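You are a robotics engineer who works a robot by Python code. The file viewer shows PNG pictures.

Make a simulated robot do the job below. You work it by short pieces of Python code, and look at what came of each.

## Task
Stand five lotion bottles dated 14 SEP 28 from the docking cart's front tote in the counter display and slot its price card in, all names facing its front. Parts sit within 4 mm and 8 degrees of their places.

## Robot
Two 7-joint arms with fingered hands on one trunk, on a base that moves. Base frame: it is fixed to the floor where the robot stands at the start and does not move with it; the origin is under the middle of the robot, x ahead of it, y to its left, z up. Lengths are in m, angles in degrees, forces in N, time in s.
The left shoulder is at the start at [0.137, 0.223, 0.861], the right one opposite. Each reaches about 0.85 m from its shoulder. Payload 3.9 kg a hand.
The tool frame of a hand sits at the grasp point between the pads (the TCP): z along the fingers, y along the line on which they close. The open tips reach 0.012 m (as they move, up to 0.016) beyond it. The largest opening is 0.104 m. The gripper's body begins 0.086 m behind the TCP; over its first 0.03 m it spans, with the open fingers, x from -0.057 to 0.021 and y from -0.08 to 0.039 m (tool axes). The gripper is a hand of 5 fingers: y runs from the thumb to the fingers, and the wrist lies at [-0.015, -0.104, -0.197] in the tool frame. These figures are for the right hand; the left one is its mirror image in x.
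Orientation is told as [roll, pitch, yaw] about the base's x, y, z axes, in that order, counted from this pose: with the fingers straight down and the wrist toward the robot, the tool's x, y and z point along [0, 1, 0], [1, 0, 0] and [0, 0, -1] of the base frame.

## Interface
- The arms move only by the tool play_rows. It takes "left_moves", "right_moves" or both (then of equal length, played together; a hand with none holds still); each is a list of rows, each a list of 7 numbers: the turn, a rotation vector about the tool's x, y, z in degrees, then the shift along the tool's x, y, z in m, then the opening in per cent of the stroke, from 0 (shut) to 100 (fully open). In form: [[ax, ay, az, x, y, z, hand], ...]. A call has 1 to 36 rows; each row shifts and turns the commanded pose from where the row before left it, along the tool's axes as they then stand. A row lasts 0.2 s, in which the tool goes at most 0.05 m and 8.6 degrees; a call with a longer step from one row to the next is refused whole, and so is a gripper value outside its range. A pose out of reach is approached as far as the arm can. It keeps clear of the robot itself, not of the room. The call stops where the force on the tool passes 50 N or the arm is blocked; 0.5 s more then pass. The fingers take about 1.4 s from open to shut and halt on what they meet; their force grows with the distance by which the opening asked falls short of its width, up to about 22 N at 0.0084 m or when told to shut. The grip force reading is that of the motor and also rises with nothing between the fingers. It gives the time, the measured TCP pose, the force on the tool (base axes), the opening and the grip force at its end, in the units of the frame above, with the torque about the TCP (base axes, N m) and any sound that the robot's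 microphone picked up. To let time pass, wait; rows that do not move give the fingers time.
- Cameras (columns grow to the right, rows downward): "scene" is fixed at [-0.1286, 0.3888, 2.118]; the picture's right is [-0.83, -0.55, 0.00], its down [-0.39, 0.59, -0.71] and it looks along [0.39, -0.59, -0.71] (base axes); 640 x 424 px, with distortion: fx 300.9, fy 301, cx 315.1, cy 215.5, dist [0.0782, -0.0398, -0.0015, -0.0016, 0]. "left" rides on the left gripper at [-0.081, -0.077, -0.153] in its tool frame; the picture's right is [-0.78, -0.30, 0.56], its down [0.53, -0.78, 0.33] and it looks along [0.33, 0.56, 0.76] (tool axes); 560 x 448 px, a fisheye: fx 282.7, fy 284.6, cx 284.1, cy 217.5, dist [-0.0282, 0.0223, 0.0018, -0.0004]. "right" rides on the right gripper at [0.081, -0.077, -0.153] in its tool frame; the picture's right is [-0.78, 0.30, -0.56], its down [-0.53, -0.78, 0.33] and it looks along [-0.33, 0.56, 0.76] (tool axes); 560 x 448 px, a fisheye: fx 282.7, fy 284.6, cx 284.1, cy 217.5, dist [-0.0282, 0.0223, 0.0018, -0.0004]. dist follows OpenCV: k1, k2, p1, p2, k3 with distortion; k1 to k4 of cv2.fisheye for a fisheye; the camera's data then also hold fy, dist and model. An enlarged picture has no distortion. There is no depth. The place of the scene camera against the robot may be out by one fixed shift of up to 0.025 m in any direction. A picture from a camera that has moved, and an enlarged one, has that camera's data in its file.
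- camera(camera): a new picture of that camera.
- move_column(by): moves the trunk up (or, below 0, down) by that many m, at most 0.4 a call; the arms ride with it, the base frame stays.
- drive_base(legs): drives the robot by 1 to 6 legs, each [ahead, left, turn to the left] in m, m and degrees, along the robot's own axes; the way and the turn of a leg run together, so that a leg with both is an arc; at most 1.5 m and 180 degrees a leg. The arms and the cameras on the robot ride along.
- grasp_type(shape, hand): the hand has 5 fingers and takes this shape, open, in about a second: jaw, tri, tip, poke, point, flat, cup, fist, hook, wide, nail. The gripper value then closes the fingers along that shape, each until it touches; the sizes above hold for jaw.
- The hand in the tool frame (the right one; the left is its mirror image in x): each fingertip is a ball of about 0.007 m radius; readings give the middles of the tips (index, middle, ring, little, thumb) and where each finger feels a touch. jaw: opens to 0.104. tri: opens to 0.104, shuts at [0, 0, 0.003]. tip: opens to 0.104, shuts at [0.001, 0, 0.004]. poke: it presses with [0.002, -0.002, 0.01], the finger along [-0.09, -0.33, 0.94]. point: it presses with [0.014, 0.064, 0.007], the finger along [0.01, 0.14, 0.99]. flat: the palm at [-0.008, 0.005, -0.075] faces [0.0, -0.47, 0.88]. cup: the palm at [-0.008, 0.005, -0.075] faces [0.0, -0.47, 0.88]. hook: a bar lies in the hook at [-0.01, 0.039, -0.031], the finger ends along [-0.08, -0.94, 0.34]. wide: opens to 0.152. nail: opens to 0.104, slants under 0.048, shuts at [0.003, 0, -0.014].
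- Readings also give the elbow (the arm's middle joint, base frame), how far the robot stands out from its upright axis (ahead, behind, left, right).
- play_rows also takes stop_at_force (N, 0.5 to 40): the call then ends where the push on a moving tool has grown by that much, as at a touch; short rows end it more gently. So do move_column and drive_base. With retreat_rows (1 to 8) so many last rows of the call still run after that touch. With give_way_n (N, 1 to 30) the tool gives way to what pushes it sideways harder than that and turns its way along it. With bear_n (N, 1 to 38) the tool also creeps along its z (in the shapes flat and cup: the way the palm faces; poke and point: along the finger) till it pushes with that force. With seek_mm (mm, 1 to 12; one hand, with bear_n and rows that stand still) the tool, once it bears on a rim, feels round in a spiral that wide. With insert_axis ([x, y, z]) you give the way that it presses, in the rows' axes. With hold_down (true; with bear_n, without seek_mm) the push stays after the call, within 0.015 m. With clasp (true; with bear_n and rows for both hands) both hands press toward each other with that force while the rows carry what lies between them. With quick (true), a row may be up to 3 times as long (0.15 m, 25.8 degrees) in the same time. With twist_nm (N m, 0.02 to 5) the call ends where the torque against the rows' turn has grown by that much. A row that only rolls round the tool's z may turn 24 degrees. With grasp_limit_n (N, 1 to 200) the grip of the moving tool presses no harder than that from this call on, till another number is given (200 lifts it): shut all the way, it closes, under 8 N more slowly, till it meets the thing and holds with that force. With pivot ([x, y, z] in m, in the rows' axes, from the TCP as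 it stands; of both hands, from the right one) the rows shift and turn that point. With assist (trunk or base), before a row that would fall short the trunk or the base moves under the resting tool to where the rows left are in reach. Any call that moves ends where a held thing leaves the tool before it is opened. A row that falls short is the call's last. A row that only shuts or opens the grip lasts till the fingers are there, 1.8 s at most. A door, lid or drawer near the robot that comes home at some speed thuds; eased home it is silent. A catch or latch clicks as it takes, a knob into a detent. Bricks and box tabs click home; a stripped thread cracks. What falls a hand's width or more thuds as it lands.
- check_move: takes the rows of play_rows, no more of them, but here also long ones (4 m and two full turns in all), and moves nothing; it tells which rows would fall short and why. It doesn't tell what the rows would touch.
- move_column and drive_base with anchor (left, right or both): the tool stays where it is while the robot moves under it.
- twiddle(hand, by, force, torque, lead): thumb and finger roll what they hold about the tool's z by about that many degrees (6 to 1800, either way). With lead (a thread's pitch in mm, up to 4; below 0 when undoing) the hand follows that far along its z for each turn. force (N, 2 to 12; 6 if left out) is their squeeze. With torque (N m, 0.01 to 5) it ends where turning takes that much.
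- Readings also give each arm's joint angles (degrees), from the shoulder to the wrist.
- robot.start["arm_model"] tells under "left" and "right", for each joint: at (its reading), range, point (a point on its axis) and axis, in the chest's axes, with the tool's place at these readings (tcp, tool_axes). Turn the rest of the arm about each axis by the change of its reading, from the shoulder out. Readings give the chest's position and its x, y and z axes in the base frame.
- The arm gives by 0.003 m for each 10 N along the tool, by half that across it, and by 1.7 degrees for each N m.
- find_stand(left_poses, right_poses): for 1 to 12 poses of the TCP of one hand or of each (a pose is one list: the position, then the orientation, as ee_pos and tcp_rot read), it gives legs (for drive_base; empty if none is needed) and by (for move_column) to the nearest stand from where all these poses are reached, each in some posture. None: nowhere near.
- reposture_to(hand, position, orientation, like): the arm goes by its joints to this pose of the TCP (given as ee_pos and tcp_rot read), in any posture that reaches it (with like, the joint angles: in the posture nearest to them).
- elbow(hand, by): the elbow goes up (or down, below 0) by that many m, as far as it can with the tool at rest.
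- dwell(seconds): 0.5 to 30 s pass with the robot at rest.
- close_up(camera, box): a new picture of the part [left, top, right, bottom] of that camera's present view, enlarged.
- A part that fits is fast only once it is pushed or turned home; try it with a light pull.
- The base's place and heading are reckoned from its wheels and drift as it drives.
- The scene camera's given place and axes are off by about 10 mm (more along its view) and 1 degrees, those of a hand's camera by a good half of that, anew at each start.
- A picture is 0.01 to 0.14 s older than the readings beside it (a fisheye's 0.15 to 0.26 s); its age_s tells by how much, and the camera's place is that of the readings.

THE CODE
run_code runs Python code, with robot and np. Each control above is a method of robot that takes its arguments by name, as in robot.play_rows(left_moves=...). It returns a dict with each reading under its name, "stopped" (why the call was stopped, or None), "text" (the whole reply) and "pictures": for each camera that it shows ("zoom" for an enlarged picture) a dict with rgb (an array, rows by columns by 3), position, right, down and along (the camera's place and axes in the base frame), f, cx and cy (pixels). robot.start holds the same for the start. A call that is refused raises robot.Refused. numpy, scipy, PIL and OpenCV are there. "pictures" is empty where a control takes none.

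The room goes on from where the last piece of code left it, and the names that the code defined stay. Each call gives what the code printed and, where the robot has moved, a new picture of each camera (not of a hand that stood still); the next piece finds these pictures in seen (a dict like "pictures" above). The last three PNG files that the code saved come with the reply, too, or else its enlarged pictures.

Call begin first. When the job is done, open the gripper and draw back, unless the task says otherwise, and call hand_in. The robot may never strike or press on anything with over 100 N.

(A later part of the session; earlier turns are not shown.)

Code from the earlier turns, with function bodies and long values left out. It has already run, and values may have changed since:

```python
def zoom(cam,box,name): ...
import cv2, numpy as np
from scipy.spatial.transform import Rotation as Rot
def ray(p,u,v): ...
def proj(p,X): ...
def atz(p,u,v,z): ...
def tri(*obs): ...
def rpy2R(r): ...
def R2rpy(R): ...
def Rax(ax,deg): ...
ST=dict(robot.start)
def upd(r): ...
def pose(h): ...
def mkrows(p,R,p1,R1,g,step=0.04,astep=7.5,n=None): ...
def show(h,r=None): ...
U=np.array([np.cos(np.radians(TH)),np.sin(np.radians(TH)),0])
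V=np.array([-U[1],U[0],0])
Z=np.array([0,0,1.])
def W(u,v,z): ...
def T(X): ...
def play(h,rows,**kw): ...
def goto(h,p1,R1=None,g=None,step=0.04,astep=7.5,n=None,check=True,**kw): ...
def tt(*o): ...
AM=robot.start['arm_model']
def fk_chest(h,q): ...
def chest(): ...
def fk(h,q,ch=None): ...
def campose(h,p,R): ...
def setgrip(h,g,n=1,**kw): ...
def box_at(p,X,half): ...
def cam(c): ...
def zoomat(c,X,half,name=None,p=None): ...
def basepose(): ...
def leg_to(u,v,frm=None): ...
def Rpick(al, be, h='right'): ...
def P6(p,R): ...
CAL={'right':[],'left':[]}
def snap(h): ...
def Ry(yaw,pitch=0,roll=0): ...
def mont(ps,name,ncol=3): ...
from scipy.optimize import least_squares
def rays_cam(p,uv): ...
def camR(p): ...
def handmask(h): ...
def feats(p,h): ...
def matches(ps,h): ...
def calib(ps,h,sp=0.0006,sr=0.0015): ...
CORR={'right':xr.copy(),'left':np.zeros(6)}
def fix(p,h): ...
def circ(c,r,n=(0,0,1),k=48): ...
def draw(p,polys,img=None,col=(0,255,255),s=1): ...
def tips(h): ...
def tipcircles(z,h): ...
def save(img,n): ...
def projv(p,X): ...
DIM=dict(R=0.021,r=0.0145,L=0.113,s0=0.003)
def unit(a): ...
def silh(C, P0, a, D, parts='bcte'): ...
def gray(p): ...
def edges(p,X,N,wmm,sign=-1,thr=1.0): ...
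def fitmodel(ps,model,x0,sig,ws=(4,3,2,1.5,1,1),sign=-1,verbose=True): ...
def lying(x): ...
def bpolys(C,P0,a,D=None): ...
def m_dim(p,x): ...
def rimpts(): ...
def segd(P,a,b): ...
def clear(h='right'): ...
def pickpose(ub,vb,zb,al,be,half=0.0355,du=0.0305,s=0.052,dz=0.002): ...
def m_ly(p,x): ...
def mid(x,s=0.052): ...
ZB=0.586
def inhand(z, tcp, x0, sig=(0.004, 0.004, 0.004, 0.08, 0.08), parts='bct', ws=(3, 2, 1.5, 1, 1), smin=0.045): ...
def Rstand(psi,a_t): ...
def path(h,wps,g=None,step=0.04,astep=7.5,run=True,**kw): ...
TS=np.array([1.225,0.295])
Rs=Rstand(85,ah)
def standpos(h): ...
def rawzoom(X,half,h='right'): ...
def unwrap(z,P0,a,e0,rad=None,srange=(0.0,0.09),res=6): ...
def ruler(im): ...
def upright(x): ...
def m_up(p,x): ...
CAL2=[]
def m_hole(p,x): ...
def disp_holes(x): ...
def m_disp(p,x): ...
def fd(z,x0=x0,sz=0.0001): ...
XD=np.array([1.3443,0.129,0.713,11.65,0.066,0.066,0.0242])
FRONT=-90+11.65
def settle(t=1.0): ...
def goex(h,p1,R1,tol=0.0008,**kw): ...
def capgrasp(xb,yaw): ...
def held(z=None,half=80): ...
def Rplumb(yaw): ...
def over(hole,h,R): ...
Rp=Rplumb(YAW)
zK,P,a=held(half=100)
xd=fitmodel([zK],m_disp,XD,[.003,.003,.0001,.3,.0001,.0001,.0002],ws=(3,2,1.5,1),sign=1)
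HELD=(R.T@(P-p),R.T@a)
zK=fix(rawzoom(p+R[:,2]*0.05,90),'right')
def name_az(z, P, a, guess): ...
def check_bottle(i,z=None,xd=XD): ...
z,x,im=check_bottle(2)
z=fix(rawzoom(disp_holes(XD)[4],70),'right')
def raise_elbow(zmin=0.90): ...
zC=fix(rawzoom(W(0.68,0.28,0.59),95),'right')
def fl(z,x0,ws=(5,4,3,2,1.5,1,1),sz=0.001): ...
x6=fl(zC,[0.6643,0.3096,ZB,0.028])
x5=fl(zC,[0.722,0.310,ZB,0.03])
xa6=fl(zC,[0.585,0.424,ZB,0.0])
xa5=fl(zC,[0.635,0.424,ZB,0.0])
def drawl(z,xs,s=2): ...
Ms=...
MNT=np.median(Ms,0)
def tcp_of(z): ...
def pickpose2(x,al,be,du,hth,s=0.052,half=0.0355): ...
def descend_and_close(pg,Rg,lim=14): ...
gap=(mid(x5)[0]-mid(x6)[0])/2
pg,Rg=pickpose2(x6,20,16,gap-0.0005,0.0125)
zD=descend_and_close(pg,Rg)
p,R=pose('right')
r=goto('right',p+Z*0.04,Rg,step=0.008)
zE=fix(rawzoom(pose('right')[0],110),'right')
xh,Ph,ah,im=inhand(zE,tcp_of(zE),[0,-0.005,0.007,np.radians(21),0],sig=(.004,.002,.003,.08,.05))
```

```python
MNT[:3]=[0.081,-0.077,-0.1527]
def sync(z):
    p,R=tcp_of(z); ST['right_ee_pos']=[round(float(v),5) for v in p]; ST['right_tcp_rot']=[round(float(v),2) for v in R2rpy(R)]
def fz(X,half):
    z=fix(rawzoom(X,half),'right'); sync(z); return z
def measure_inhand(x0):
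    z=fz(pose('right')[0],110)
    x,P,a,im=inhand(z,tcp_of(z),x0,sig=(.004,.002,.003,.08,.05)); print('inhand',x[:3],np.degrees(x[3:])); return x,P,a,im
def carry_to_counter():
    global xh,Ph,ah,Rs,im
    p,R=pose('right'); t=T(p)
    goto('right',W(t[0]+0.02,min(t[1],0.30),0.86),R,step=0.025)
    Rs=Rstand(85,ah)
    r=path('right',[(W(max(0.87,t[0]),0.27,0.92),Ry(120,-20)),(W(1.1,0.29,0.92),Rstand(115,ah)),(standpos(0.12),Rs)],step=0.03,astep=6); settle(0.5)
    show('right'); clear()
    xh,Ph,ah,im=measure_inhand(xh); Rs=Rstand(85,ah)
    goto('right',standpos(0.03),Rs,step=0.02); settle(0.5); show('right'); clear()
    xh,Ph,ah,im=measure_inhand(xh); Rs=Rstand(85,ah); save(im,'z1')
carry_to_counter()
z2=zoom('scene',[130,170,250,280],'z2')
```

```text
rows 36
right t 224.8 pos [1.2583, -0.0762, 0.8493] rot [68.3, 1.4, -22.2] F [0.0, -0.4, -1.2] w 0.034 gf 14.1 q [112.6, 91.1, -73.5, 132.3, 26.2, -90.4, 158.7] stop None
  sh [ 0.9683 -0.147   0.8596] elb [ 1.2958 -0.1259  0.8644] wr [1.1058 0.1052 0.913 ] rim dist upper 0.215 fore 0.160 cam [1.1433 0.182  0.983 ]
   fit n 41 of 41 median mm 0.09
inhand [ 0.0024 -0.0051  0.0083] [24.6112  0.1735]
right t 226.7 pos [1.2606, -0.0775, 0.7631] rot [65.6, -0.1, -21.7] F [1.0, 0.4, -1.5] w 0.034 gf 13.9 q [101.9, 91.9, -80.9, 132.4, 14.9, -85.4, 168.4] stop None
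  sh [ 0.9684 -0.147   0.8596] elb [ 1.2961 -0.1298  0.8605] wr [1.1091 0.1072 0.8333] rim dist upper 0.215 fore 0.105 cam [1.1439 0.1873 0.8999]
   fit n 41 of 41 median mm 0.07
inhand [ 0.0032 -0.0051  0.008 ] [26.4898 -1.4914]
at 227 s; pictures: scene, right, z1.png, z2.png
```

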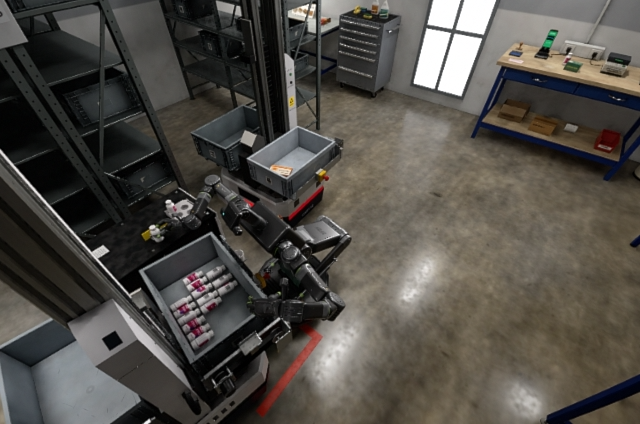

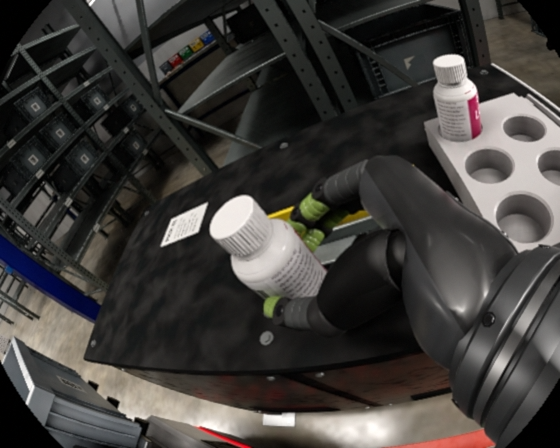

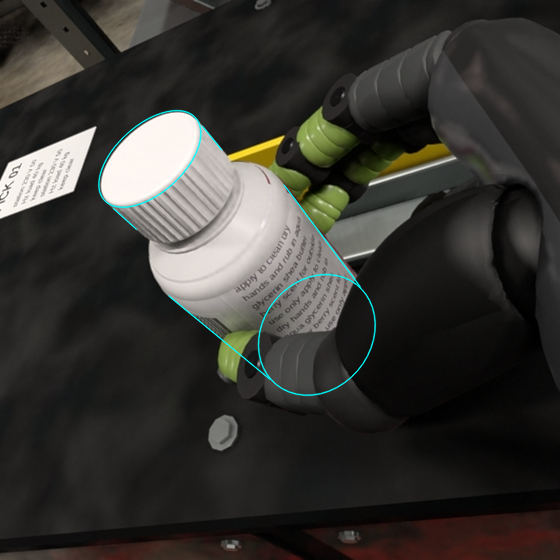

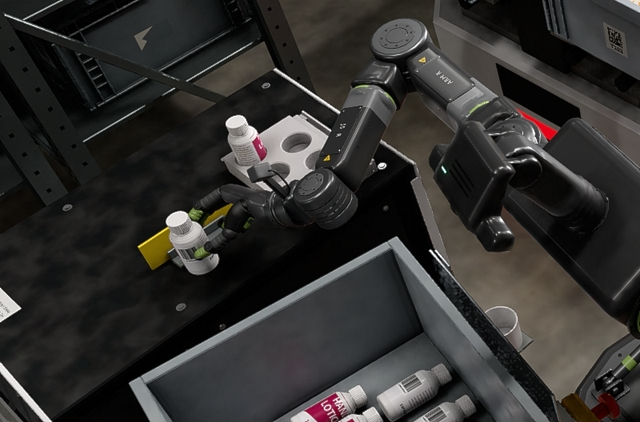

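```python
def set_down():
    goto('right',standpos(0.008),Rs,step=0.01)
    r=goto('right',standpos(-0.008),Rs,step=0.002,stop_at_force=2.0); settle(0.6); show('right'); p,R=pose('right'); print('base',T(p+R@Ph),T(R@ah), r.get('right_touch')); clear()
set_down()
```

```text
STOPPED stopped in row 9 (right hand): the force on the tool changed by as much as was asked; the commanded pose now lies on the row's line, as far along as the tool got
right t 230.7 pos [1.259, -0.0772, 0.7287] rot [63.2, 2.0, -22.3] F [0.7, 0.1, -0.4] w 0.0333 gf 14.2 q [98.7, 90.7, -82.5, 131.3, 14.5, -84.7, 171.8] stop None
base [1.2239 0.2945 0.6761] [0.0094 0.0045 0.9999] [[0.0097, 0.0165, 0.0047], [-0.0074, 0.0162, 0.0059], None, None, [-0.0005, -0.0283, 0.0038]]
  sh [ 0.9683 -0.147   0.8596] elb [ 1.2956 -0.1234  0.8572] wr [1.1083 0.1103 0.8107] rim dist upper 0.214 fore 0.094 cam [1.147  0.1933 0.8726]
at 231 s; pictures: scene, right
```

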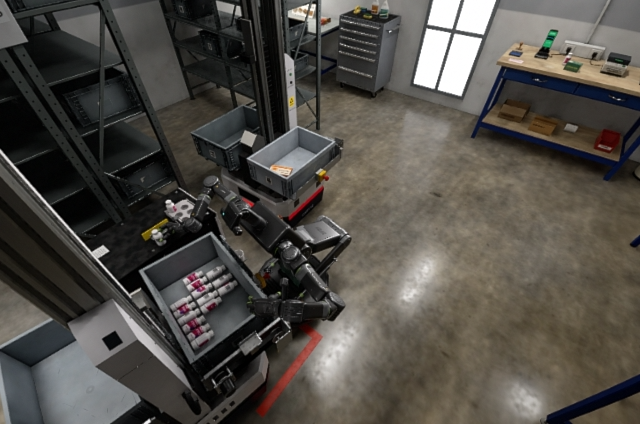

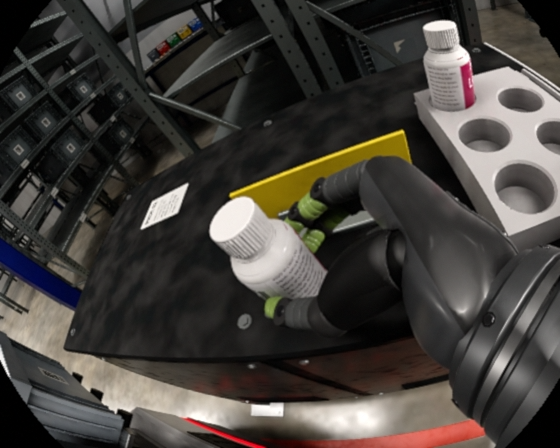

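```python
def release_and_hover(yaw=135):
    r=setgrip('right',68); print(r.get('right_touch'))
    p,R=pose('right')
    goto('right',p-R[:,2]*0.04+Z*0.025,R,step=0.015)
    goto('right',p-R[:,2]*0.045+Z*0.125,R,step=0.03)
    path('right',[(W(1.24,0.24,0.90),Ry(90,-35,30)),(W(1.24,0.28,0.87),Ry(110,-5,0)),(W(TS[0],TS[1],0.835),Ry(yaw))],g=48); settle(); show('right'); clear()
def band_edges(z,P,a):
    im=unwrap(z,P,a,U).astype(float); rows=im[90:300]  # s 0.072..0.030
    vis=(rows.sum(2)>0).all(0)
    mag=((rows[...,0]-rows[...,1])/(rows[...,0]+10)>0.3).mean(0)>0.3
    ang=np.arange(-180,180,0.5); out=[]
    for i in range(720):
        j=(i+1)%720
        if vis[i-6] and vis[(i+7)%720] and mag[j]!=mag[i] and mag[i-5]==mag[i] and mag[(j+5)%720]==mag[j]:
            out.append(('left' if mag[j] else 'right',ang[i]+0.25,(ang[i]+0.25+(82.5 if mag[j] else -82.5)+180)%360-180))
    return out
def locate_standing():
    z=fz(W(TS[0],TS[1],0.745),70)
    xb=fitmodel([z],m_up,[TS[0],TS[1],0.679,0,0],[.01,.01,.001,.002,.002],ws=(6,5,4,3,2,1.5,1,1)); print(xb,band_edges(z,*upright(xb)))
    save(draw(z,bpolys(z['position'],*upright(xb))),'z1'); save(ruler(unwrap(z,*upright(xb),U)),'z2')
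    return xb
release_and_hover(); xb=locate_standing()
```

```text
None
rows 23
right t 241.1 pos [1.261, -0.069, 0.8366] rot [-0.1, 0.0, 118.5] F [-0.5, 0.8, 0.2] w 0.0497 gf 0.0 q [9.9, 132.8, -6.9, 70.6, -6.2, 66.9, 107.3] stop None
  sh [ 0.9685 -0.1468  0.8584] elb [ 1.2082 -0.0566  1.0635] wr [1.3118 0.2269 1.0354] rim dist upper 0.217 fore 0.354 cam [1.2253 0.1822 0.9895]
   fit n 40 of 41 median mm 0.04
[1.2248 0.2939 0.6791 0.0015 0.0001] [('left', np.float64(-64.25), np.float64(18.25))]
at 241 s; pictures: scene, right, z1.png, z2.png
```

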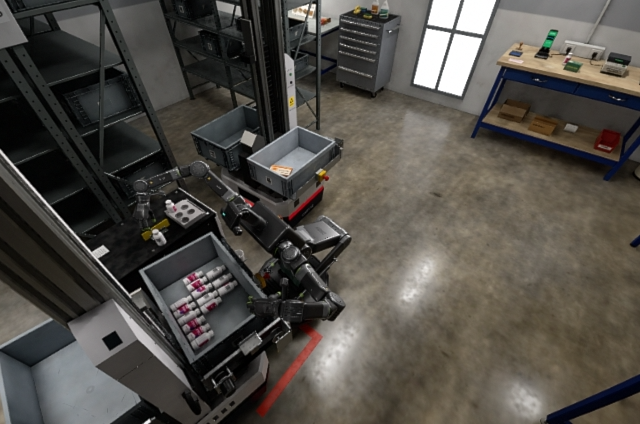

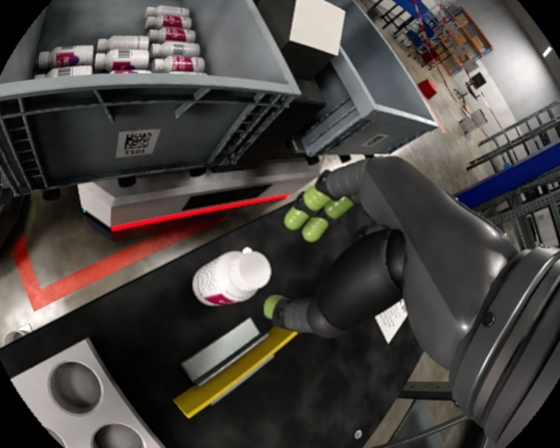

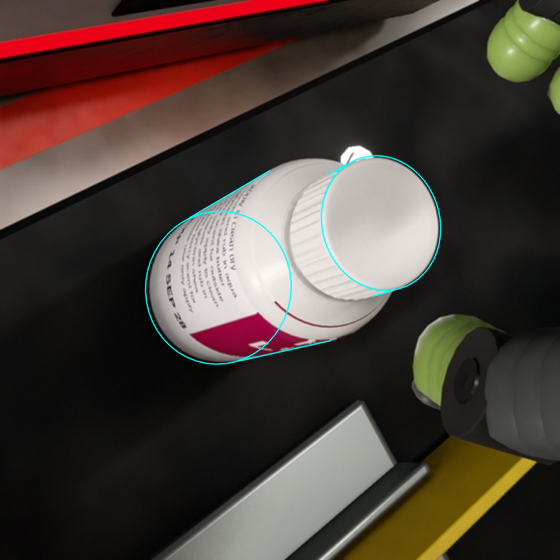

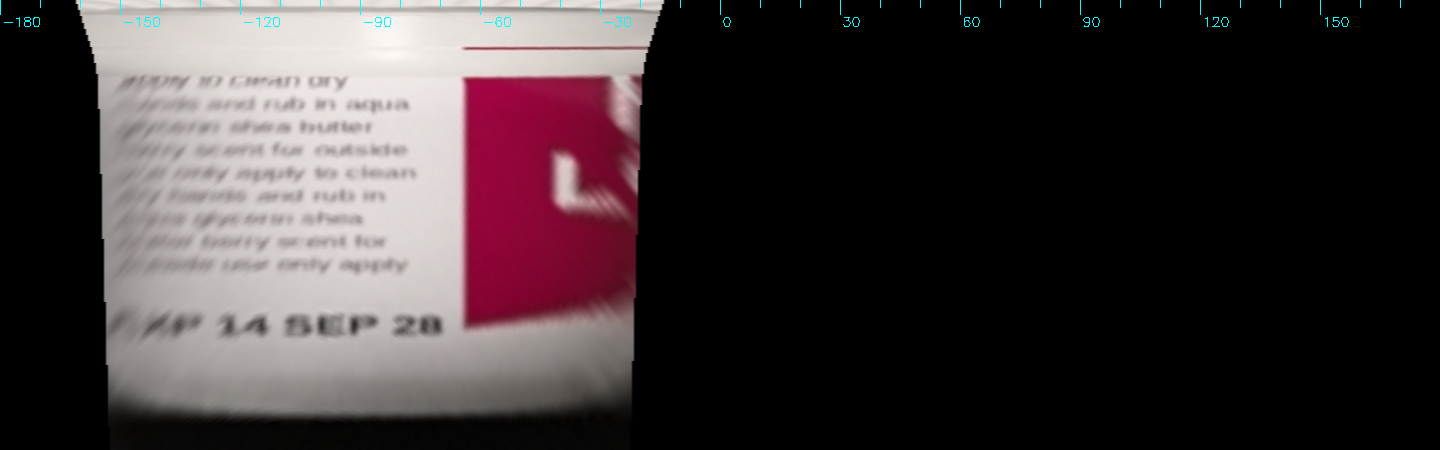

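```python
def capgrasp(xb,yaw,zc=0.7825):
    R=Ry(yaw); c=W(xb[0],xb[1],zc)+R[:,1]*0.0005
    goto('right',c+Z*0.02,R); settle(0.6); fz(c,70)
    goto('right',c,R,step=0.006,stop_at_force=3); settle(0.5); show('right'); print(T(pose('right')[0]))
    r=setgrip('right',0,n=2,grasp_limit_n=12); show('right'); print(ST['right_fingertips'],r.get('right_touch'))
def held(z=None,half=80):
    global HELD
    p,R=pose('right')
    z=z or fz(p+R[:,2]*0.05,half); p,R=tcp_of(z)
    def geo(x):
        a=unit(Z+U*x[3]+V*x[4]); return W(*x[:3])-a*0.1,a
    m=lambda pp,x: silh(pp['position'],*geo(x),DIM,'bcte')
    if HELD is not None:
        a=R@HELD[1]; x0=[*T(p+R@(HELD[0]+HELD[1]*0.1)),a@U,a@V]; ws=(2,1.5,1,1)
    else: x0=[*T(p-Z*0.003),0,0]; ws=(5,4,3,2,1.5,1,1)
    x=fitmodel([z],m,x0,[.003,.003,.0007,.08,.08],ws=ws)
    P,a=geo(x); print('held: cap rel tool',R.T@(W(*x[:3])-p),'base',T(P),'tilt deg',np.degrees(x[3:]),band_edges(z,P,a))
    HELD=(R.T@(P-p),R.T@a)
    return z,P,a
def look_over_hole(i):
    global xd,zK,P,a
    zK,P,a=held(half=100)
    xd=fitmodel([zK],m_disp,XD,[.003,.003,.0001,.3,.0001,.0001,.0002],ws=(3,2,1.5,1),sign=1); print(xd, 'base-hole',T(P-disp_holes(xd)[i]))
    save(draw(zK,[circ(c,xd[6]) for c in disp_holes(xd)],draw(zK,bpolys(zK['position'],P,a),s=1.5),col=(255,0,0),s=1.5),'z1'); save(ruler(unwrap(zK,P,a,U)),'z2')
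def to_hole(i,yaw0,name,via=None,zc=0.775):
    global HELD,Rp
    HELD=None
    p,R=pose('right'); goto('right',p+Z*0.05,Ry(yaw0),step=0.01); settle(); show('right')
    z,P,a=held()
    hole=disp_holes(XD)[i]; Rp=Rplumb(yaw0+((FRONT-name+180)%360-180))
    p,R=pose('right'); goto('right',p+Z*(zc-P[2]),R,step=0.015)
    wps=[(over(hole,zc,Rp),Rp)]
    if via is not None:
        Rm=R@Rot.from_rotvec(0.6*Rot.from_matrix(R.T@Rp).as_rotvec()).as_matrix(); wps=[(over(W(*via,0),zc,Rm),Rm)]+wps
    path('right',wps,step=0.02,astep=5); settle(0.5); fz(hole,90)
    goto('right',over(hole,0.727,Rp),Rp,step=0.012); settle(); show('right'); clear()
    look_over_hole(i)
capgrasp(xb,135)
to_hole(1,135,18.25)
```

```text
right t 244.3 pos [1.2565, -0.065, 0.7811] rot [0.0, 0.1, 117.9] F [0.3, 0.4, -0.4] w 0.0497 gf 0.1 q [7.9, 130.0, -7.8, 76.3, -7.1, 59.0, 105.3] stop None
[1.2227 0.2967 0.7811]
right t 246.1 pos [1.2565, -0.0649, 0.7812] rot [0.0, 0.1, 117.9] F [0.8, -0.1, -0.1] w 0.0229 gf 7.2 q [7.8, 130.0, -7.8, 76.3, -7.1, 59.0, 105.3] stop None
[[0.0087, 0.0172, 0.004], [-0.0087, 0.0131, 0.0043], [-0.0248, -0.0069, -0.0568], [-0.0361, -0.0081, -0.0627], [-0.0001, -0.0232, 0.0026]] [[0.0063, 0.0118, 0.0038], [-0.0049, 0.0099, 0.0038], None, None, [0.0007, -0.0169, 0.0032]]
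right t 248.7 pos [1.2568, -0.0647, 0.8318] rot [0.0, 0.1, 118.5] F [0.2, -0.3, -2.1] w 0.0214 gf 11.5 q [9.5, 133.1, -6.8, 71.5, -6.0, 65.9, 107.4] stop None
   fit n 49 of 50 median mm 0.08
held: cap rel tool [ 0.0024 -0.0027  0.0018] base [1.2247 0.294  0.7289] tilt deg [-0.8148 -1.4623] [('left', np.float64(-63.75), np.float64(18.75))]
rows 20
CHECK: right hand would fall short: row 14, 15, 16, 17, 18, 19, 20 (row 14: joint 2, 7 at its end (1 is at the shoulder); short by 0.005 m and 3.0 degrees; another posture of the arm reaches the last pose; with assist the robot looks for a place from which the rows are in reach)
right fingertips at the last pose, as now bent (base frame): [[1.342, -0.246, 0.871], [1.345, -0.264, 0.872], [1.337, -0.287, 0.94], [1.341, -0.299, 0.945], [1.31, -0.269, 0.872]]
Traceback (most recent call last):
  File "code50", line 40, in <module>
    to_hole(1,135,18.25)
    ~~~~~~~^^^^^^^^^^^^^
  File "code50", line 36, in to_hole
    path('right',wps,step=0.02,astep=5); settle(0.5); fz(hole,90)
    ~~~~^^^^^^^^^^^^^^^^^^^^^^^^^^^^^^^
  File "code29", line 27, in path
    print('CHECK:',c['text']); raise RuntimeError('not in reach')
                               ^^^^^^^^^^^^^^^^^^^^^^^^^^^^^^^^^^
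RuntimeError: not in reach
at 250 s; pictures: scene, right, 416_zoom.png, 425_zoom.png
```

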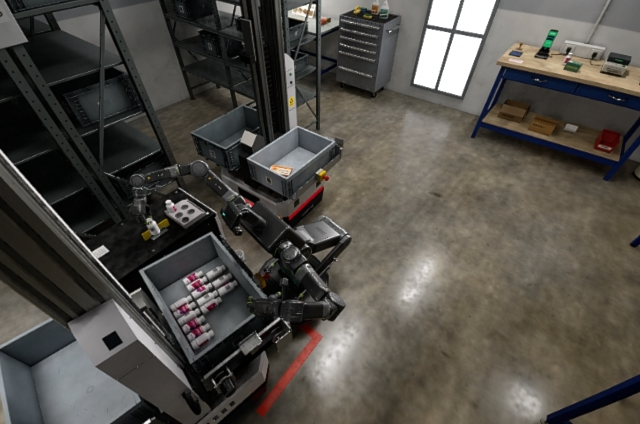

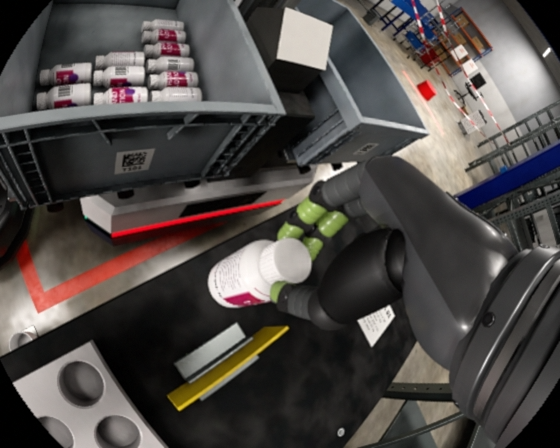

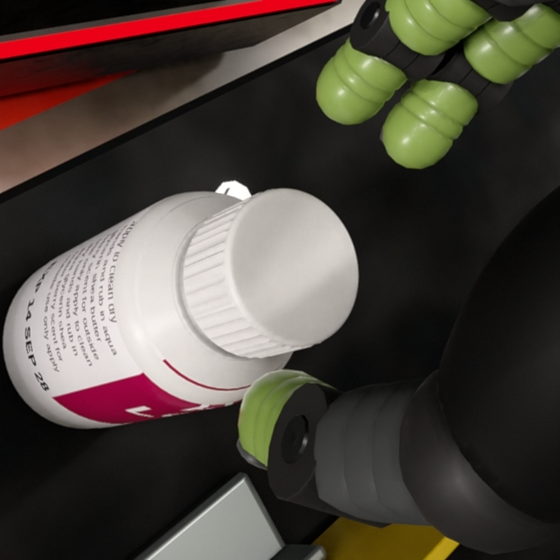

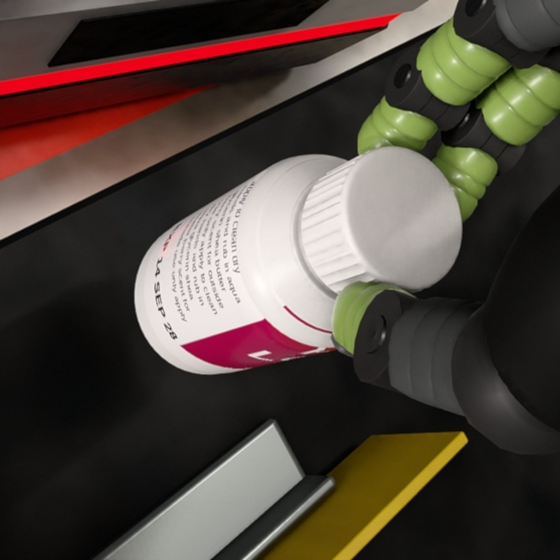

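```python
hole=disp_holes(XD)[1]
for yw in (70,80,90):
    Rp=Rplumb(yw)
    try: path('right',[(over(hole,0.775,Rp),Rp),(over(hole,0.688,Rp),Rp)],run=False); print(yw,'ok'); YW=yw; break
    except RuntimeError: pass
YW+=5; Rp=Rplumb(YW)
path('right',[(over(hole,0.775,Rp),Rp)],step=0.02,astep=5); settle(0.5); fz(hole,90)
goto('right',over(hole,0.727,Rp),Rp,step=0.012); settle(); show('right'); clear()
look_over_hole(1)
```

```text
rows 12
70 ok
rows 13
right t 256.0 pos [1.3249, -0.2603, 0.8283] rot [1.7, 0.8, 58.3] F [-0.3, -0.4, -0.8] w 0.0207 gf 12.5 q [46.8, 145.0, -49.6, 99.0, -21.2, 38.5, 152.4] stop None
  sh [ 0.9691 -0.1479  0.8599] elb [ 1.1711 -0.2183  1.1087] wr [1.3379 0.0219 1.0293] rim dist upper 0.219 fore 0.398 cam [1.2508 0.0767 0.9847]
   fit n 42 of 50 median mm 0.11
held: cap rel tool [ 0.0029 -0.0034  0.0013] base [1.3404 0.1261 0.7281] tilt deg [0.0686 0.2348] [('left', np.float64(-123.75), np.float64(-41.25))]
   fit n 102 of 140 median mm 0.07
[ 1.3447  0.1286  0.713  11.587   0.0661  0.0661  0.0242] base-hole [-0.0043 -0.0025  0.015 ]
at 256 s; pictures: scene, right, z1.png, z2.png
```

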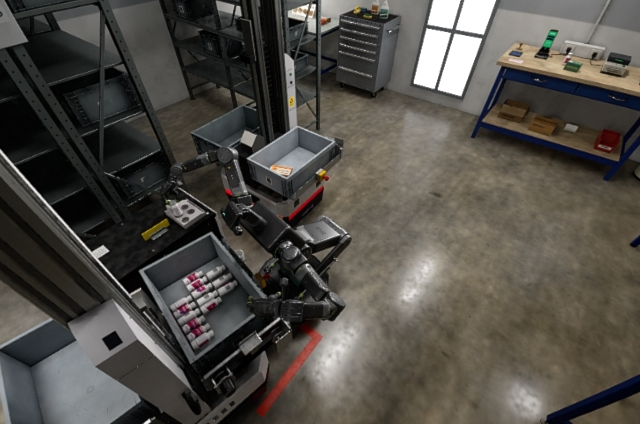

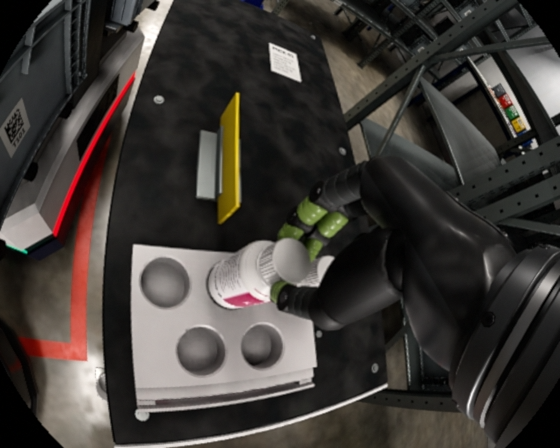

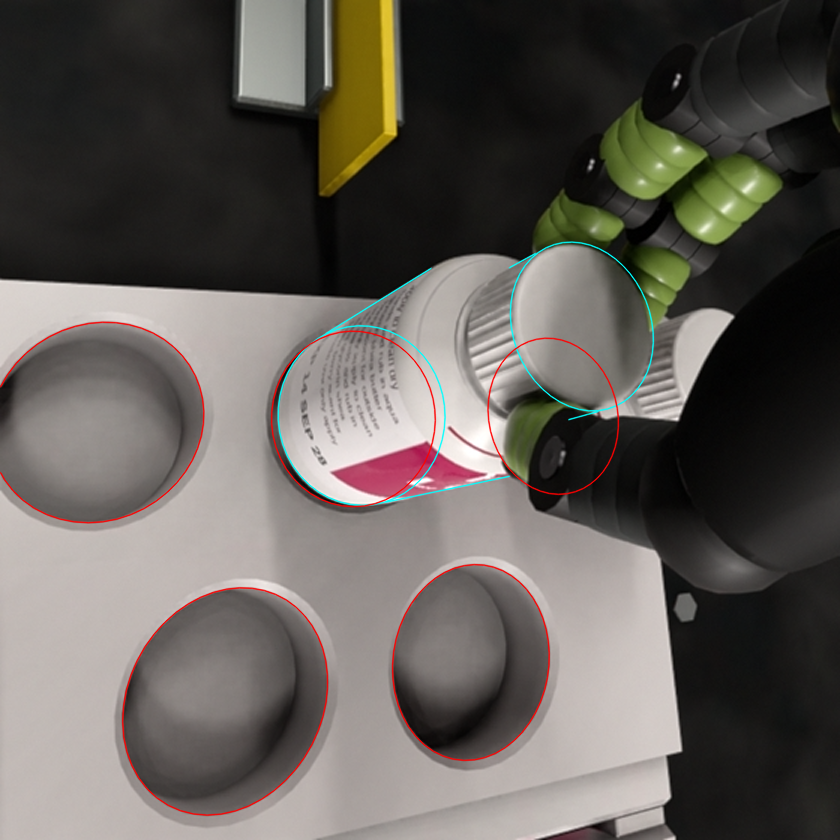

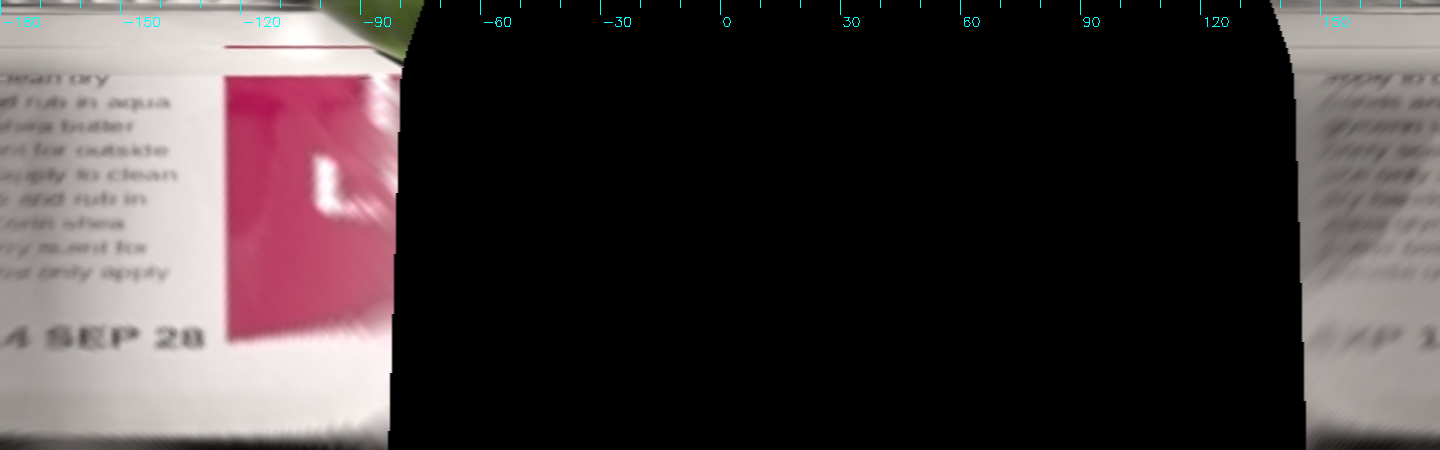

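```python
def align_and_insert(i,fixyaw=True):
    for k in range(4):
        d=disp_holes(xd)[i]-P; d[2]=0
        dy=0
        if fixyaw:
            e=band_edges(zK,P,a)
            if e: dy=(FRONT-e[0][2]+180)%360-180
            assert abs(dy)<12
        if np.linalg.norm(d)<0.001 and k>0 and abs(dy)<2: break
        p,R=tcp_of(zK); sync(zK)
        Rn=Rax(Z,dy)@Rot.from_rotvec(np.cross(a,Z)).as_matrix()@R
        goto('right',P+d+Z*(0.722-P[2])-Rn@HELD[0],Rn); settle(); look_over_hole(i)
    d=disp_holes(xd)[i]-P; d[2]=0
    if np.linalg.norm(d)>0.0018: print('not aligned'); return False
    p,R=pose('right')
    goto('right',p+d+Z*(0.716-P[2]),R,step=0.003,stop_at_force=3)
    if ST['stopped']: return False
    p1,R=pose('right')
    r=goto('right',p1-Z*0.036,R,step=0.003,stop_at_force=3); settle(0.5); show('right')
    z=fz(p1+R[:,2]*0.06,90); p,R=pose('right'); b=T(p+R@HELD[0]); print('base',b); save(z['rgb'],'z3')
    return b[2]<0.6915
ok=align_and_insert(1,False); print(ok)
```

```text
fit n 45 of 50 median mm 0.10
held: cap rel tool [ 0.0031 -0.0036  0.0009] base [1.3445 0.1301 0.7214] tilt deg [-0.0649 -0.2788] [('left', np.float64(-123.75), np.float64(-41.25))]
   fit n 99 of 140 median mm 0.07
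[ 1.3443  0.1294  0.7131 11.7557  0.0661  0.0661  0.0242] base-hole [0.0003 0.0007 0.0084]
STOPPED stopped in row 12 (right hand): the force on the tool changed by as much as was asked; the commanded pose now lies on the row's line, as far along as the tool got
right t 262.0 pos [1.3296, -0.2585, 0.7887] rot [1.8, 0.2, 58.3] F [0.8, 0.2, 0.6] w 0.0208 gf 11.9 q [46.6, 141.8, -52.7, 101.6, -21.8, 32.3, 150.6] stop None
base [1.3443 0.1292 0.6877]
True
at 262 s; pictures: scene, right, z1.png, z2.png, z3.png
```

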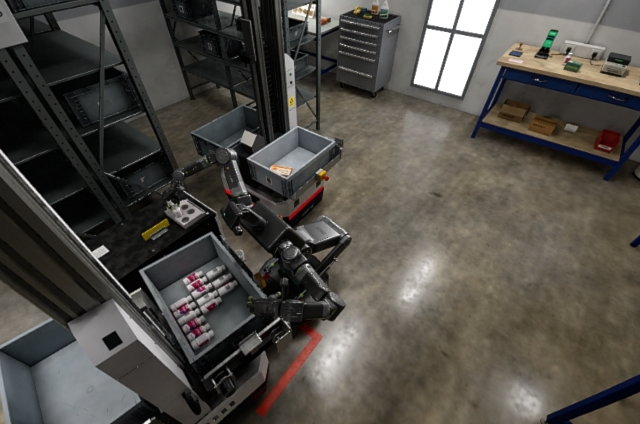

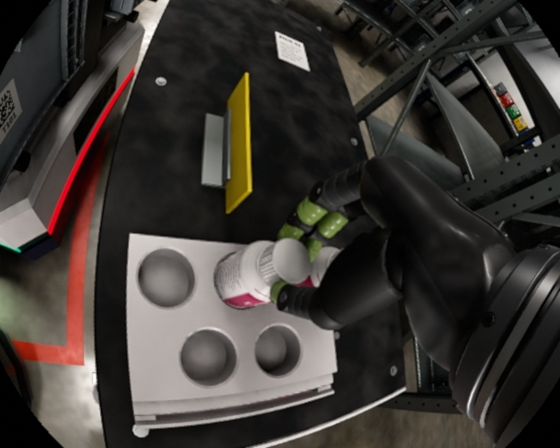

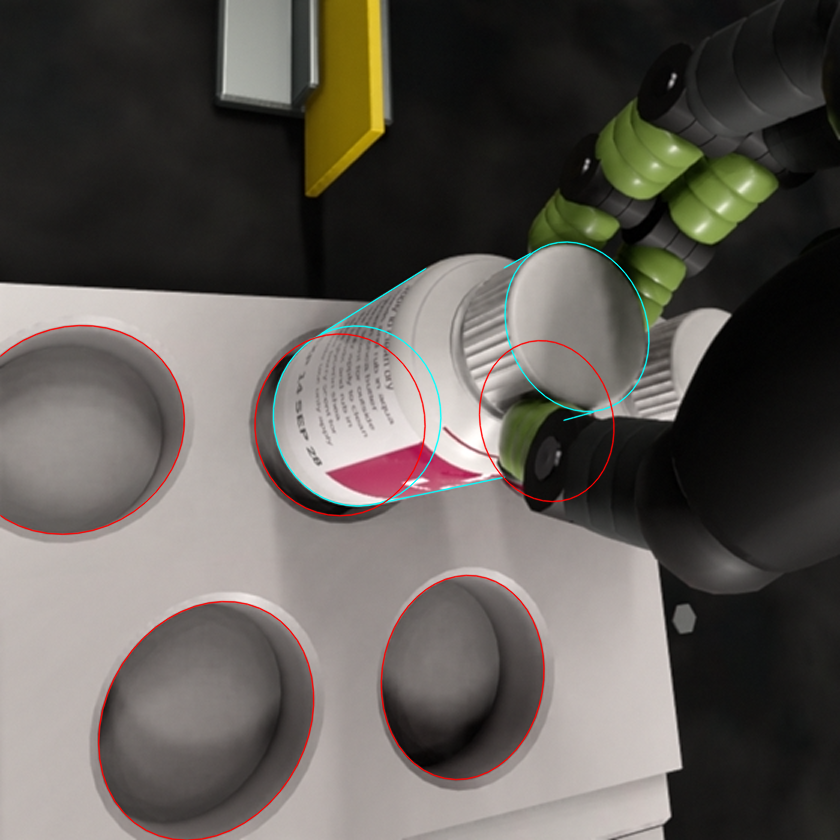

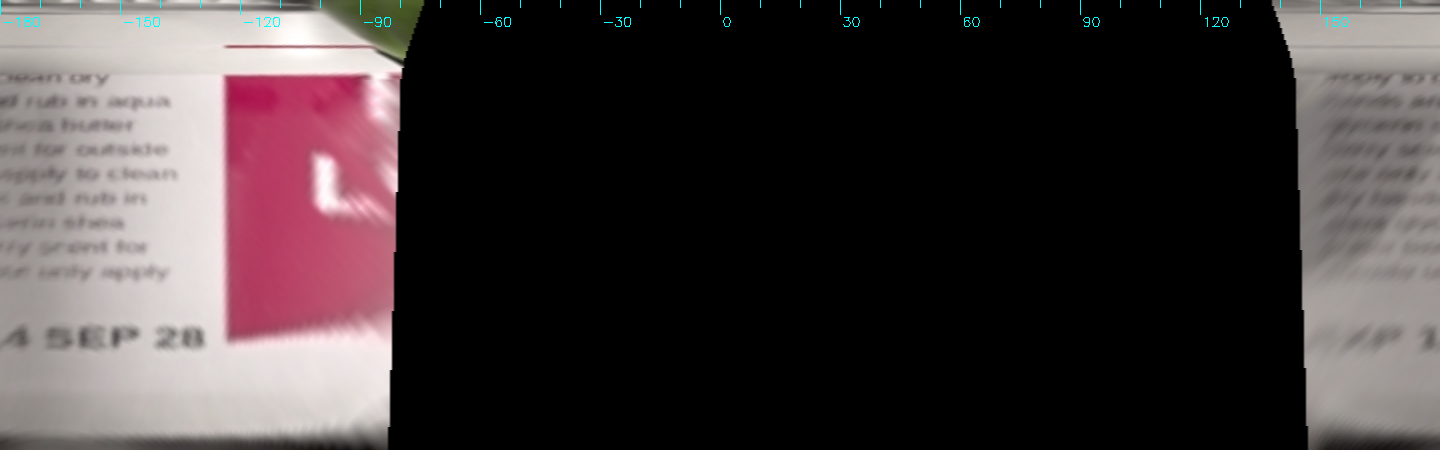

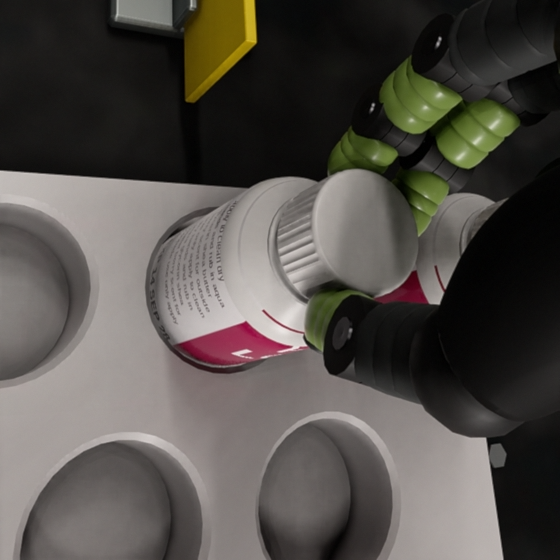

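```python
def let_go(up=0.035):
    r=setgrip('right',45); print('touch',r.get('right_touch'))
    p,R=pose('right'); goto('right',p+Z*up,R,step=0.012)
def locate_in_hole(i,half=70):
    h=T(disp_holes(XD)[i]); z=fz(W(h[0],h[1],0.765),half)
    m=lambda p,x: silh(p['position'],*upright(x),dict(DIM,smin=0.035),'bct')
    x=fitmodel([z],m,[h[0],h[1],0.689,0,0],[.003,.003,.001,.004,.004],ws=(3,2,1.5,1,1),sign=0); e=band_edges(z,*upright(x)); print(i,x,'off',x[:2]-h[:2],e)
    save(draw(z,bpolys(z['position'],*upright(x))),'z1'); save(ruler(unwrap(z,*upright(x),U)),'z2')
    return x,e
def twist_in_hole(i,x,yaw0,turn):
    global HELD
    capgrasp(x,yaw0,0.7925)
    p,R=pose('right'); goto('right',p+Z*0.003,R,step=0.003); settle(0.6)
    z=fz(p+R[:,2]*0.04,80); p,R=pose('right')
    def geo(xx):
        a=unit(Z+U*xx[3]+V*xx[4]); return W(*xx[:3])-a*0.1,a
    xx=fitmodel([z],lambda pp,xx: silh(pp['position'],*geo(xx),dict(DIM,smin=0.035),'bct'),[*T(p-Z*0.003),0,0],[.003,.003,.0007,.02,.02],ws=(4,3,2,1.5,1,1),sign=0)
    c=R.T@(W(*xx[:3])-p); e=band_edges(z,*geo(xx)); print('cap in tool',c,e)
    n=max(1,int(np.ceil(abs(turn)/5))); ax=R.T@Z
    r=play('right',[[*map(float,ax*turn/n),0,0,0,0]]*n,pivot=[float(v) for v in c]); settle(0.5); show('right')
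    p,R=pose('right'); goto('right',p-Z*0.008,R,step=0.002,stop_at_force=2.5); settle(0.5); show('right')
let_go()
h=T(disp_holes(XD)[1]); goto('right',W(h[0],h[1],0.835),Ry(113)); settle(); x,e=locate_in_hole(1)
turn=(FRONT-e[0][2]); print(turn); assert -45<turn<-30
twist_in_hole(1,x,113,turn)
let_go(0.045); settle(); x,e=locate_in_hole(1)
```

```text
touch None
   fit n 41 of 41 median mm 0.05
1 [ 1.3458  0.1303  0.6874  0.001  -0.0032] off [0.0015 0.0013] [('left', np.float64(-123.75), np.float64(-41.25))]
-37.099999999999994
right t 270.2 pos [1.3257, -0.2569, 0.7919] rot [-0.1, -0.1, 96.2] F [0.1, 0.3, 0.5] w 0.047 gf 0.1 q [56.7, 126.7, -47.6, 86.7, -24.9, 60.0, 117.8] stop None
[1.3438 0.1325 0.7919]
right t 272.0 pos [1.3258, -0.2569, 0.7918] rot [-0.1, -0.1, 96.2] F [0.3, 0.5, -0.3] w 0.0225 gf 8.6 q [56.7, 126.7, -47.6, 86.7, -24.9, 60.0, 117.8] stop None
[[0.0084, 0.0171, 0.0031], [-0.0089, 0.0141, 0.0044], [-0.0253, -0.0072, -0.056], [-0.0358, -0.0084, -0.0631], [-0.0001, -0.0228, 0.0035]] [[0.0073, 0.0133, 0.0034], [-0.006, 0.0101, 0.004], None, None, [0.0001, -0.0168, 0.0031]]
   fit n 38 of 41 median mm 0.11
cap in tool [ 0.0014 -0.0028  0.0042] [('left', np.float64(-123.75), np.float64(-41.25))]
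right t 276.1 pos [1.3274, -0.2598, 0.794] rot [0.1, -0.3, 59.3] F [0.1, 0.6, -1.2] w 0.0217 gf 8.2 q [46.2, 143.3, -52.5, 102.8, -21.3, 31.0, 149.2] stop None
STOPPED stopped in row 5 (right hand): the force on the tool changed by as much as was asked; the commanded pose now lies on the row's line, as far along as the tool got
right t 278.1 pos [1.3293, -0.2597, 0.7916] rot [0.1, -0.3, 59.3] F [-0.6, -0.1, 0.3] w 0.022 gf 8.1 q [46.1, 143.1, -52.7, 102.9, -21.2, 30.7, 148.9] stop None
touch None
   fit n 40 of 41 median mm 0.13
1 [ 1.346   0.1294  0.6875  0.0002 -0.0035] off [0.0017 0.0004] [('left', np.float64(-160.25), np.float64(-77.75))]
at 283 s; pictures: scene, right, z1.png, z2.png
```

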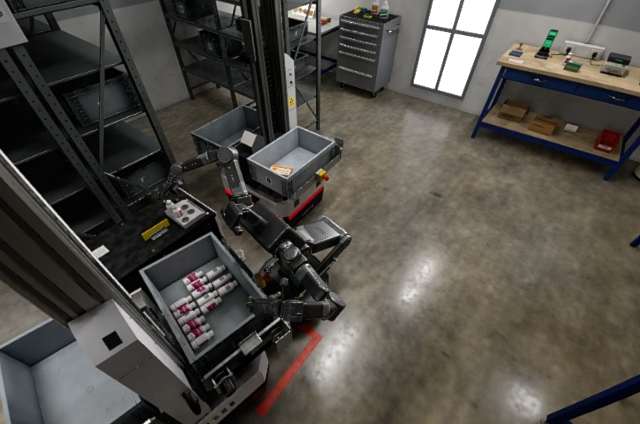

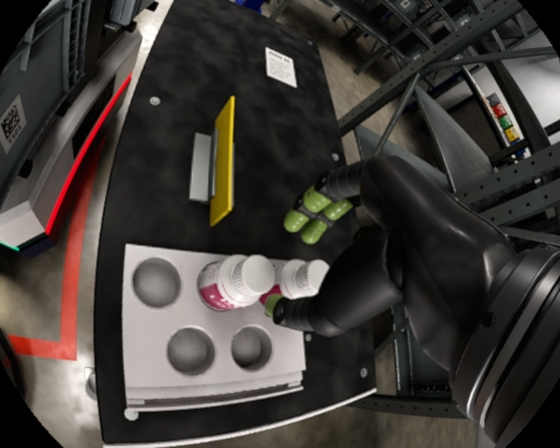

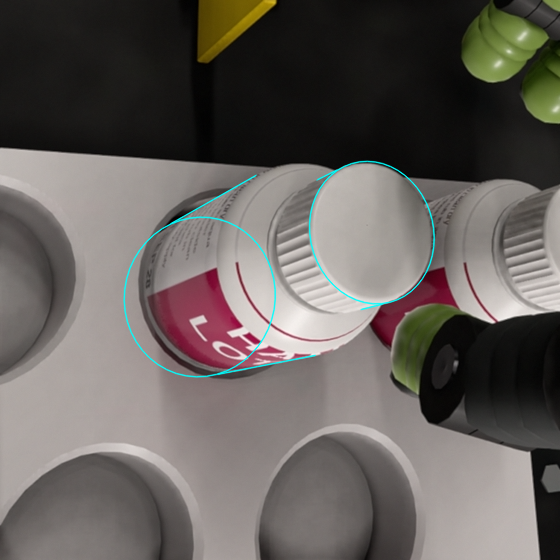

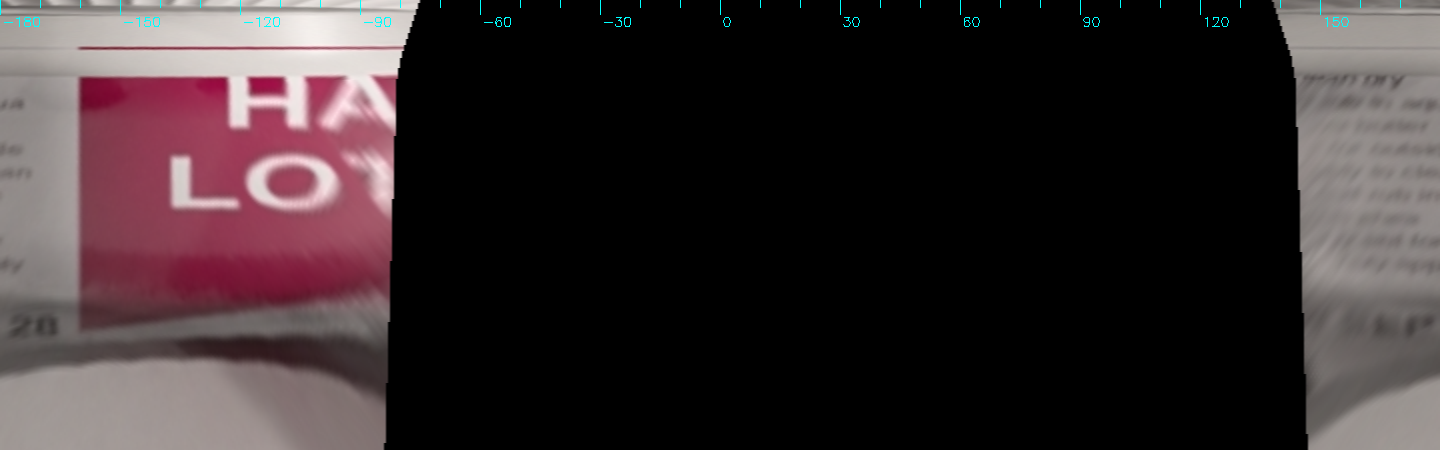

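```python
path('right',[(W(1.3,0.15,0.93),Ry(85)),(W(1.12,0.18,0.97),Ry(110,-10))])
show('right'); clear()
def to_first_posture(p,R,like):
    r=upd(robot.reposture_to(hand='right',position=[float(v) for v in p],orientation=[float(v) for v in R2rpy(R)],like=like)); show('right'); clear(); return r
r=to_first_posture(W(1.05,0.22,0.95),Ry(125,-10),[135,60,-62,95,105,-95,-15]); print(r['text'])
```

```text
rows 8
right t 285.0 pos [1.1228, -0.1487, 0.9701] rot [-0.1, -10.1, 93.4] F [-0.4, 0.2, -0.1] w 0.0458 gf 0.0 q [56.3, 140.0, -11.7, 106.9, -26.2, 53.7, 159.8] stop None
  sh [ 0.9686 -0.1479  0.86  ] elb [ 1.1845 -0.2469  1.0865] wr [1.1791 0.0499 1.1479] rim dist upper 0.219 fore 0.397 cam [1.0772 0.054  1.1071]
Traceback (most recent call last):
  File "code54", line 6, in <module>
    r=to_first_posture(W(1.05,0.22,0.95),Ry(125,-10),[135,60,-62,95,105,-95,-15]); print(r['text'])
  File "code54", line 5, in to_first_posture
    r=upd(robot.reposture_to(hand='right',position=[float(v) for v in p],orientation=[float(v) for v in R2rpy(R)],like=like)); show('right'); clear(); return r
          ~~~~~~~~~~~~~~~~~~^^^^^^^^^^^^^^^^^^^^^^^^^^^^^^^^^^^^^^^^^^^^^^^^^^^^^^^^^^^^^^^^^^^^^^^^^^^^^^^^^^^^^^^^^^^^^^^^
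Refused: it found no way there; nothing moved
at 285 s; pictures: scene, right
```

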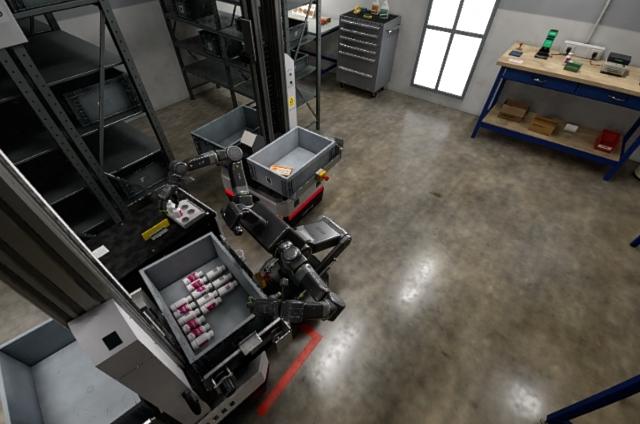

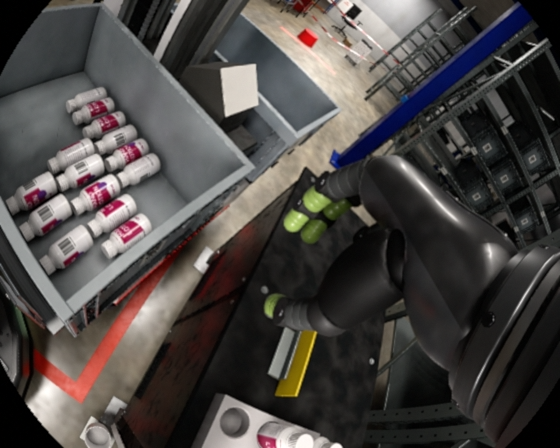

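```python
LIM=np.array(AM['right']['range'])
def ik(p,R,q0,ez=None,h='right',ch=None):
    ch=ch or chest()
    def f(q):
        pp,RR,pts=fk(h,q,ch)
        r=np.r_[(pp-p)*1000,np.degrees(Rot.from_matrix(RR@R.T).as_rotvec())*3,(q-q0)*0.002]
        return r if ez is None else np.r_[r,(pts[3][2]-ez)*100]
    s=least_squares(f,np.clip(q0,LIM[:,0]+.1,LIM[:,1]-.1),bounds=(LIM[:,0],LIM[:,1]),max_nfev=60)
    return s.x,np.linalg.norm(s.fun[:6]),T(fk(h,s.x,ch)[2][3])
qa=np.array([125,60,-70,95,90,-80,0.]); qb=np.array([56,126,-30,90,-25,60,118.])
tests={'A6':pickpose2([0.583,0.426,ZB,0],25,18,0.027,0.015),'C1':pickpose2([0.91,0.19,ZB,0],-12,10,0.033,0.006,s=0.04),'stand':(standpos(0),Rs)}
for k,(p,R) in tests.items():
    for nm,q0 in(('first',qa),('up',qb)):
        for ez in(0.88,0.98,1.08):
            q,e,el=ik(p,R,q0,ez); print(k,nm,ez,np.round(q),round(e,1),el)
```

```text
A6 first 0.88 [ 122.  -12. -112.   56.   94.  -47.  -29.] 0.0 [0.8762 0.1663 0.88  ]
A6 first 0.98 [ 137.  -23. -144.   57.  142.  -29.  -44.] 0.6 [0.8231 0.133  0.9468]
A6 first 1.08 [ 138.  -23. -145.   58.  143.  -28.  -44.] 2.5 [0.8233 0.132  0.9503]
A6 up 0.88 [-66. 147.  78. 104.  62. -22. -16.] 166.6 [1.1237 0.1405 0.8405]
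A6 up 0.98 [-66. 147.  78. 104.  62. -22. -17.] 166.6 [1.1237 0.1405 0.8406]
A6 up 1.08 [-66. 147.  78. 104.  62. -22. -17.] 166.6 [1.1237 0.1405 0.8406]
C1 first 0.88 [ 125.   56. -113.  118.  112.  -56.  -34.] 0.0 [1.2256 0.0551 0.88  ]
C1 first 0.98 [ 150.   43. -146.  118.  136.  -37.  -51.] 0.0 [1.1774 0.075  0.98  ]
C1 first 1.08 [ 150.   42. -147.  118.  137.  -37.  -51.] 1.0 [1.1737 0.0761 0.9841]
C1 up 0.88 [-55. 124.  67. 118. -68.  56. 146.] 0.0 [1.2256 0.0551 0.88  ]
C1 up 0.98 [-30. 137.  34. 118. -44.  37. 129.] 0.0 [1.1773 0.075  0.98  ]
C1 up 1.08 [-23. 147.  22. 118. -23.  30. 111.] 0.7 [1.1351 0.0833 1.0228]
stand first 0.88 [ 18.  91.  -2. 130.  15. -85. 172.] 0.5 [ 1.2956 -0.1199  0.8603]
stand first 0.98 [ 24.  92.  -8. 130.  16. -84. 172.] 3.0 [ 1.2955 -0.1198  0.867 ]
stand first 1.08 [ 25.  93.  -9. 130.  17. -83. 172.] 5.6 [ 1.2953 -0.1198  0.8739]
stand up 0.88 [ 18.  91.  -2. 130.  15. -85. 172.] 0.5 [ 1.2956 -0.1198  0.8603]
stand up 0.98 [ 23.  92.  -8. 130.  16. -84. 172.] 3.0 [ 1.2955 -0.1198  0.867 ]
stand up 1.08 [ 25.  93.  -9. 130.  17. -83. 172.] 5.6 [ 1.2953 -0.1198  0.8739]
at 285 s; pictures: none, as the robot has not moved
```

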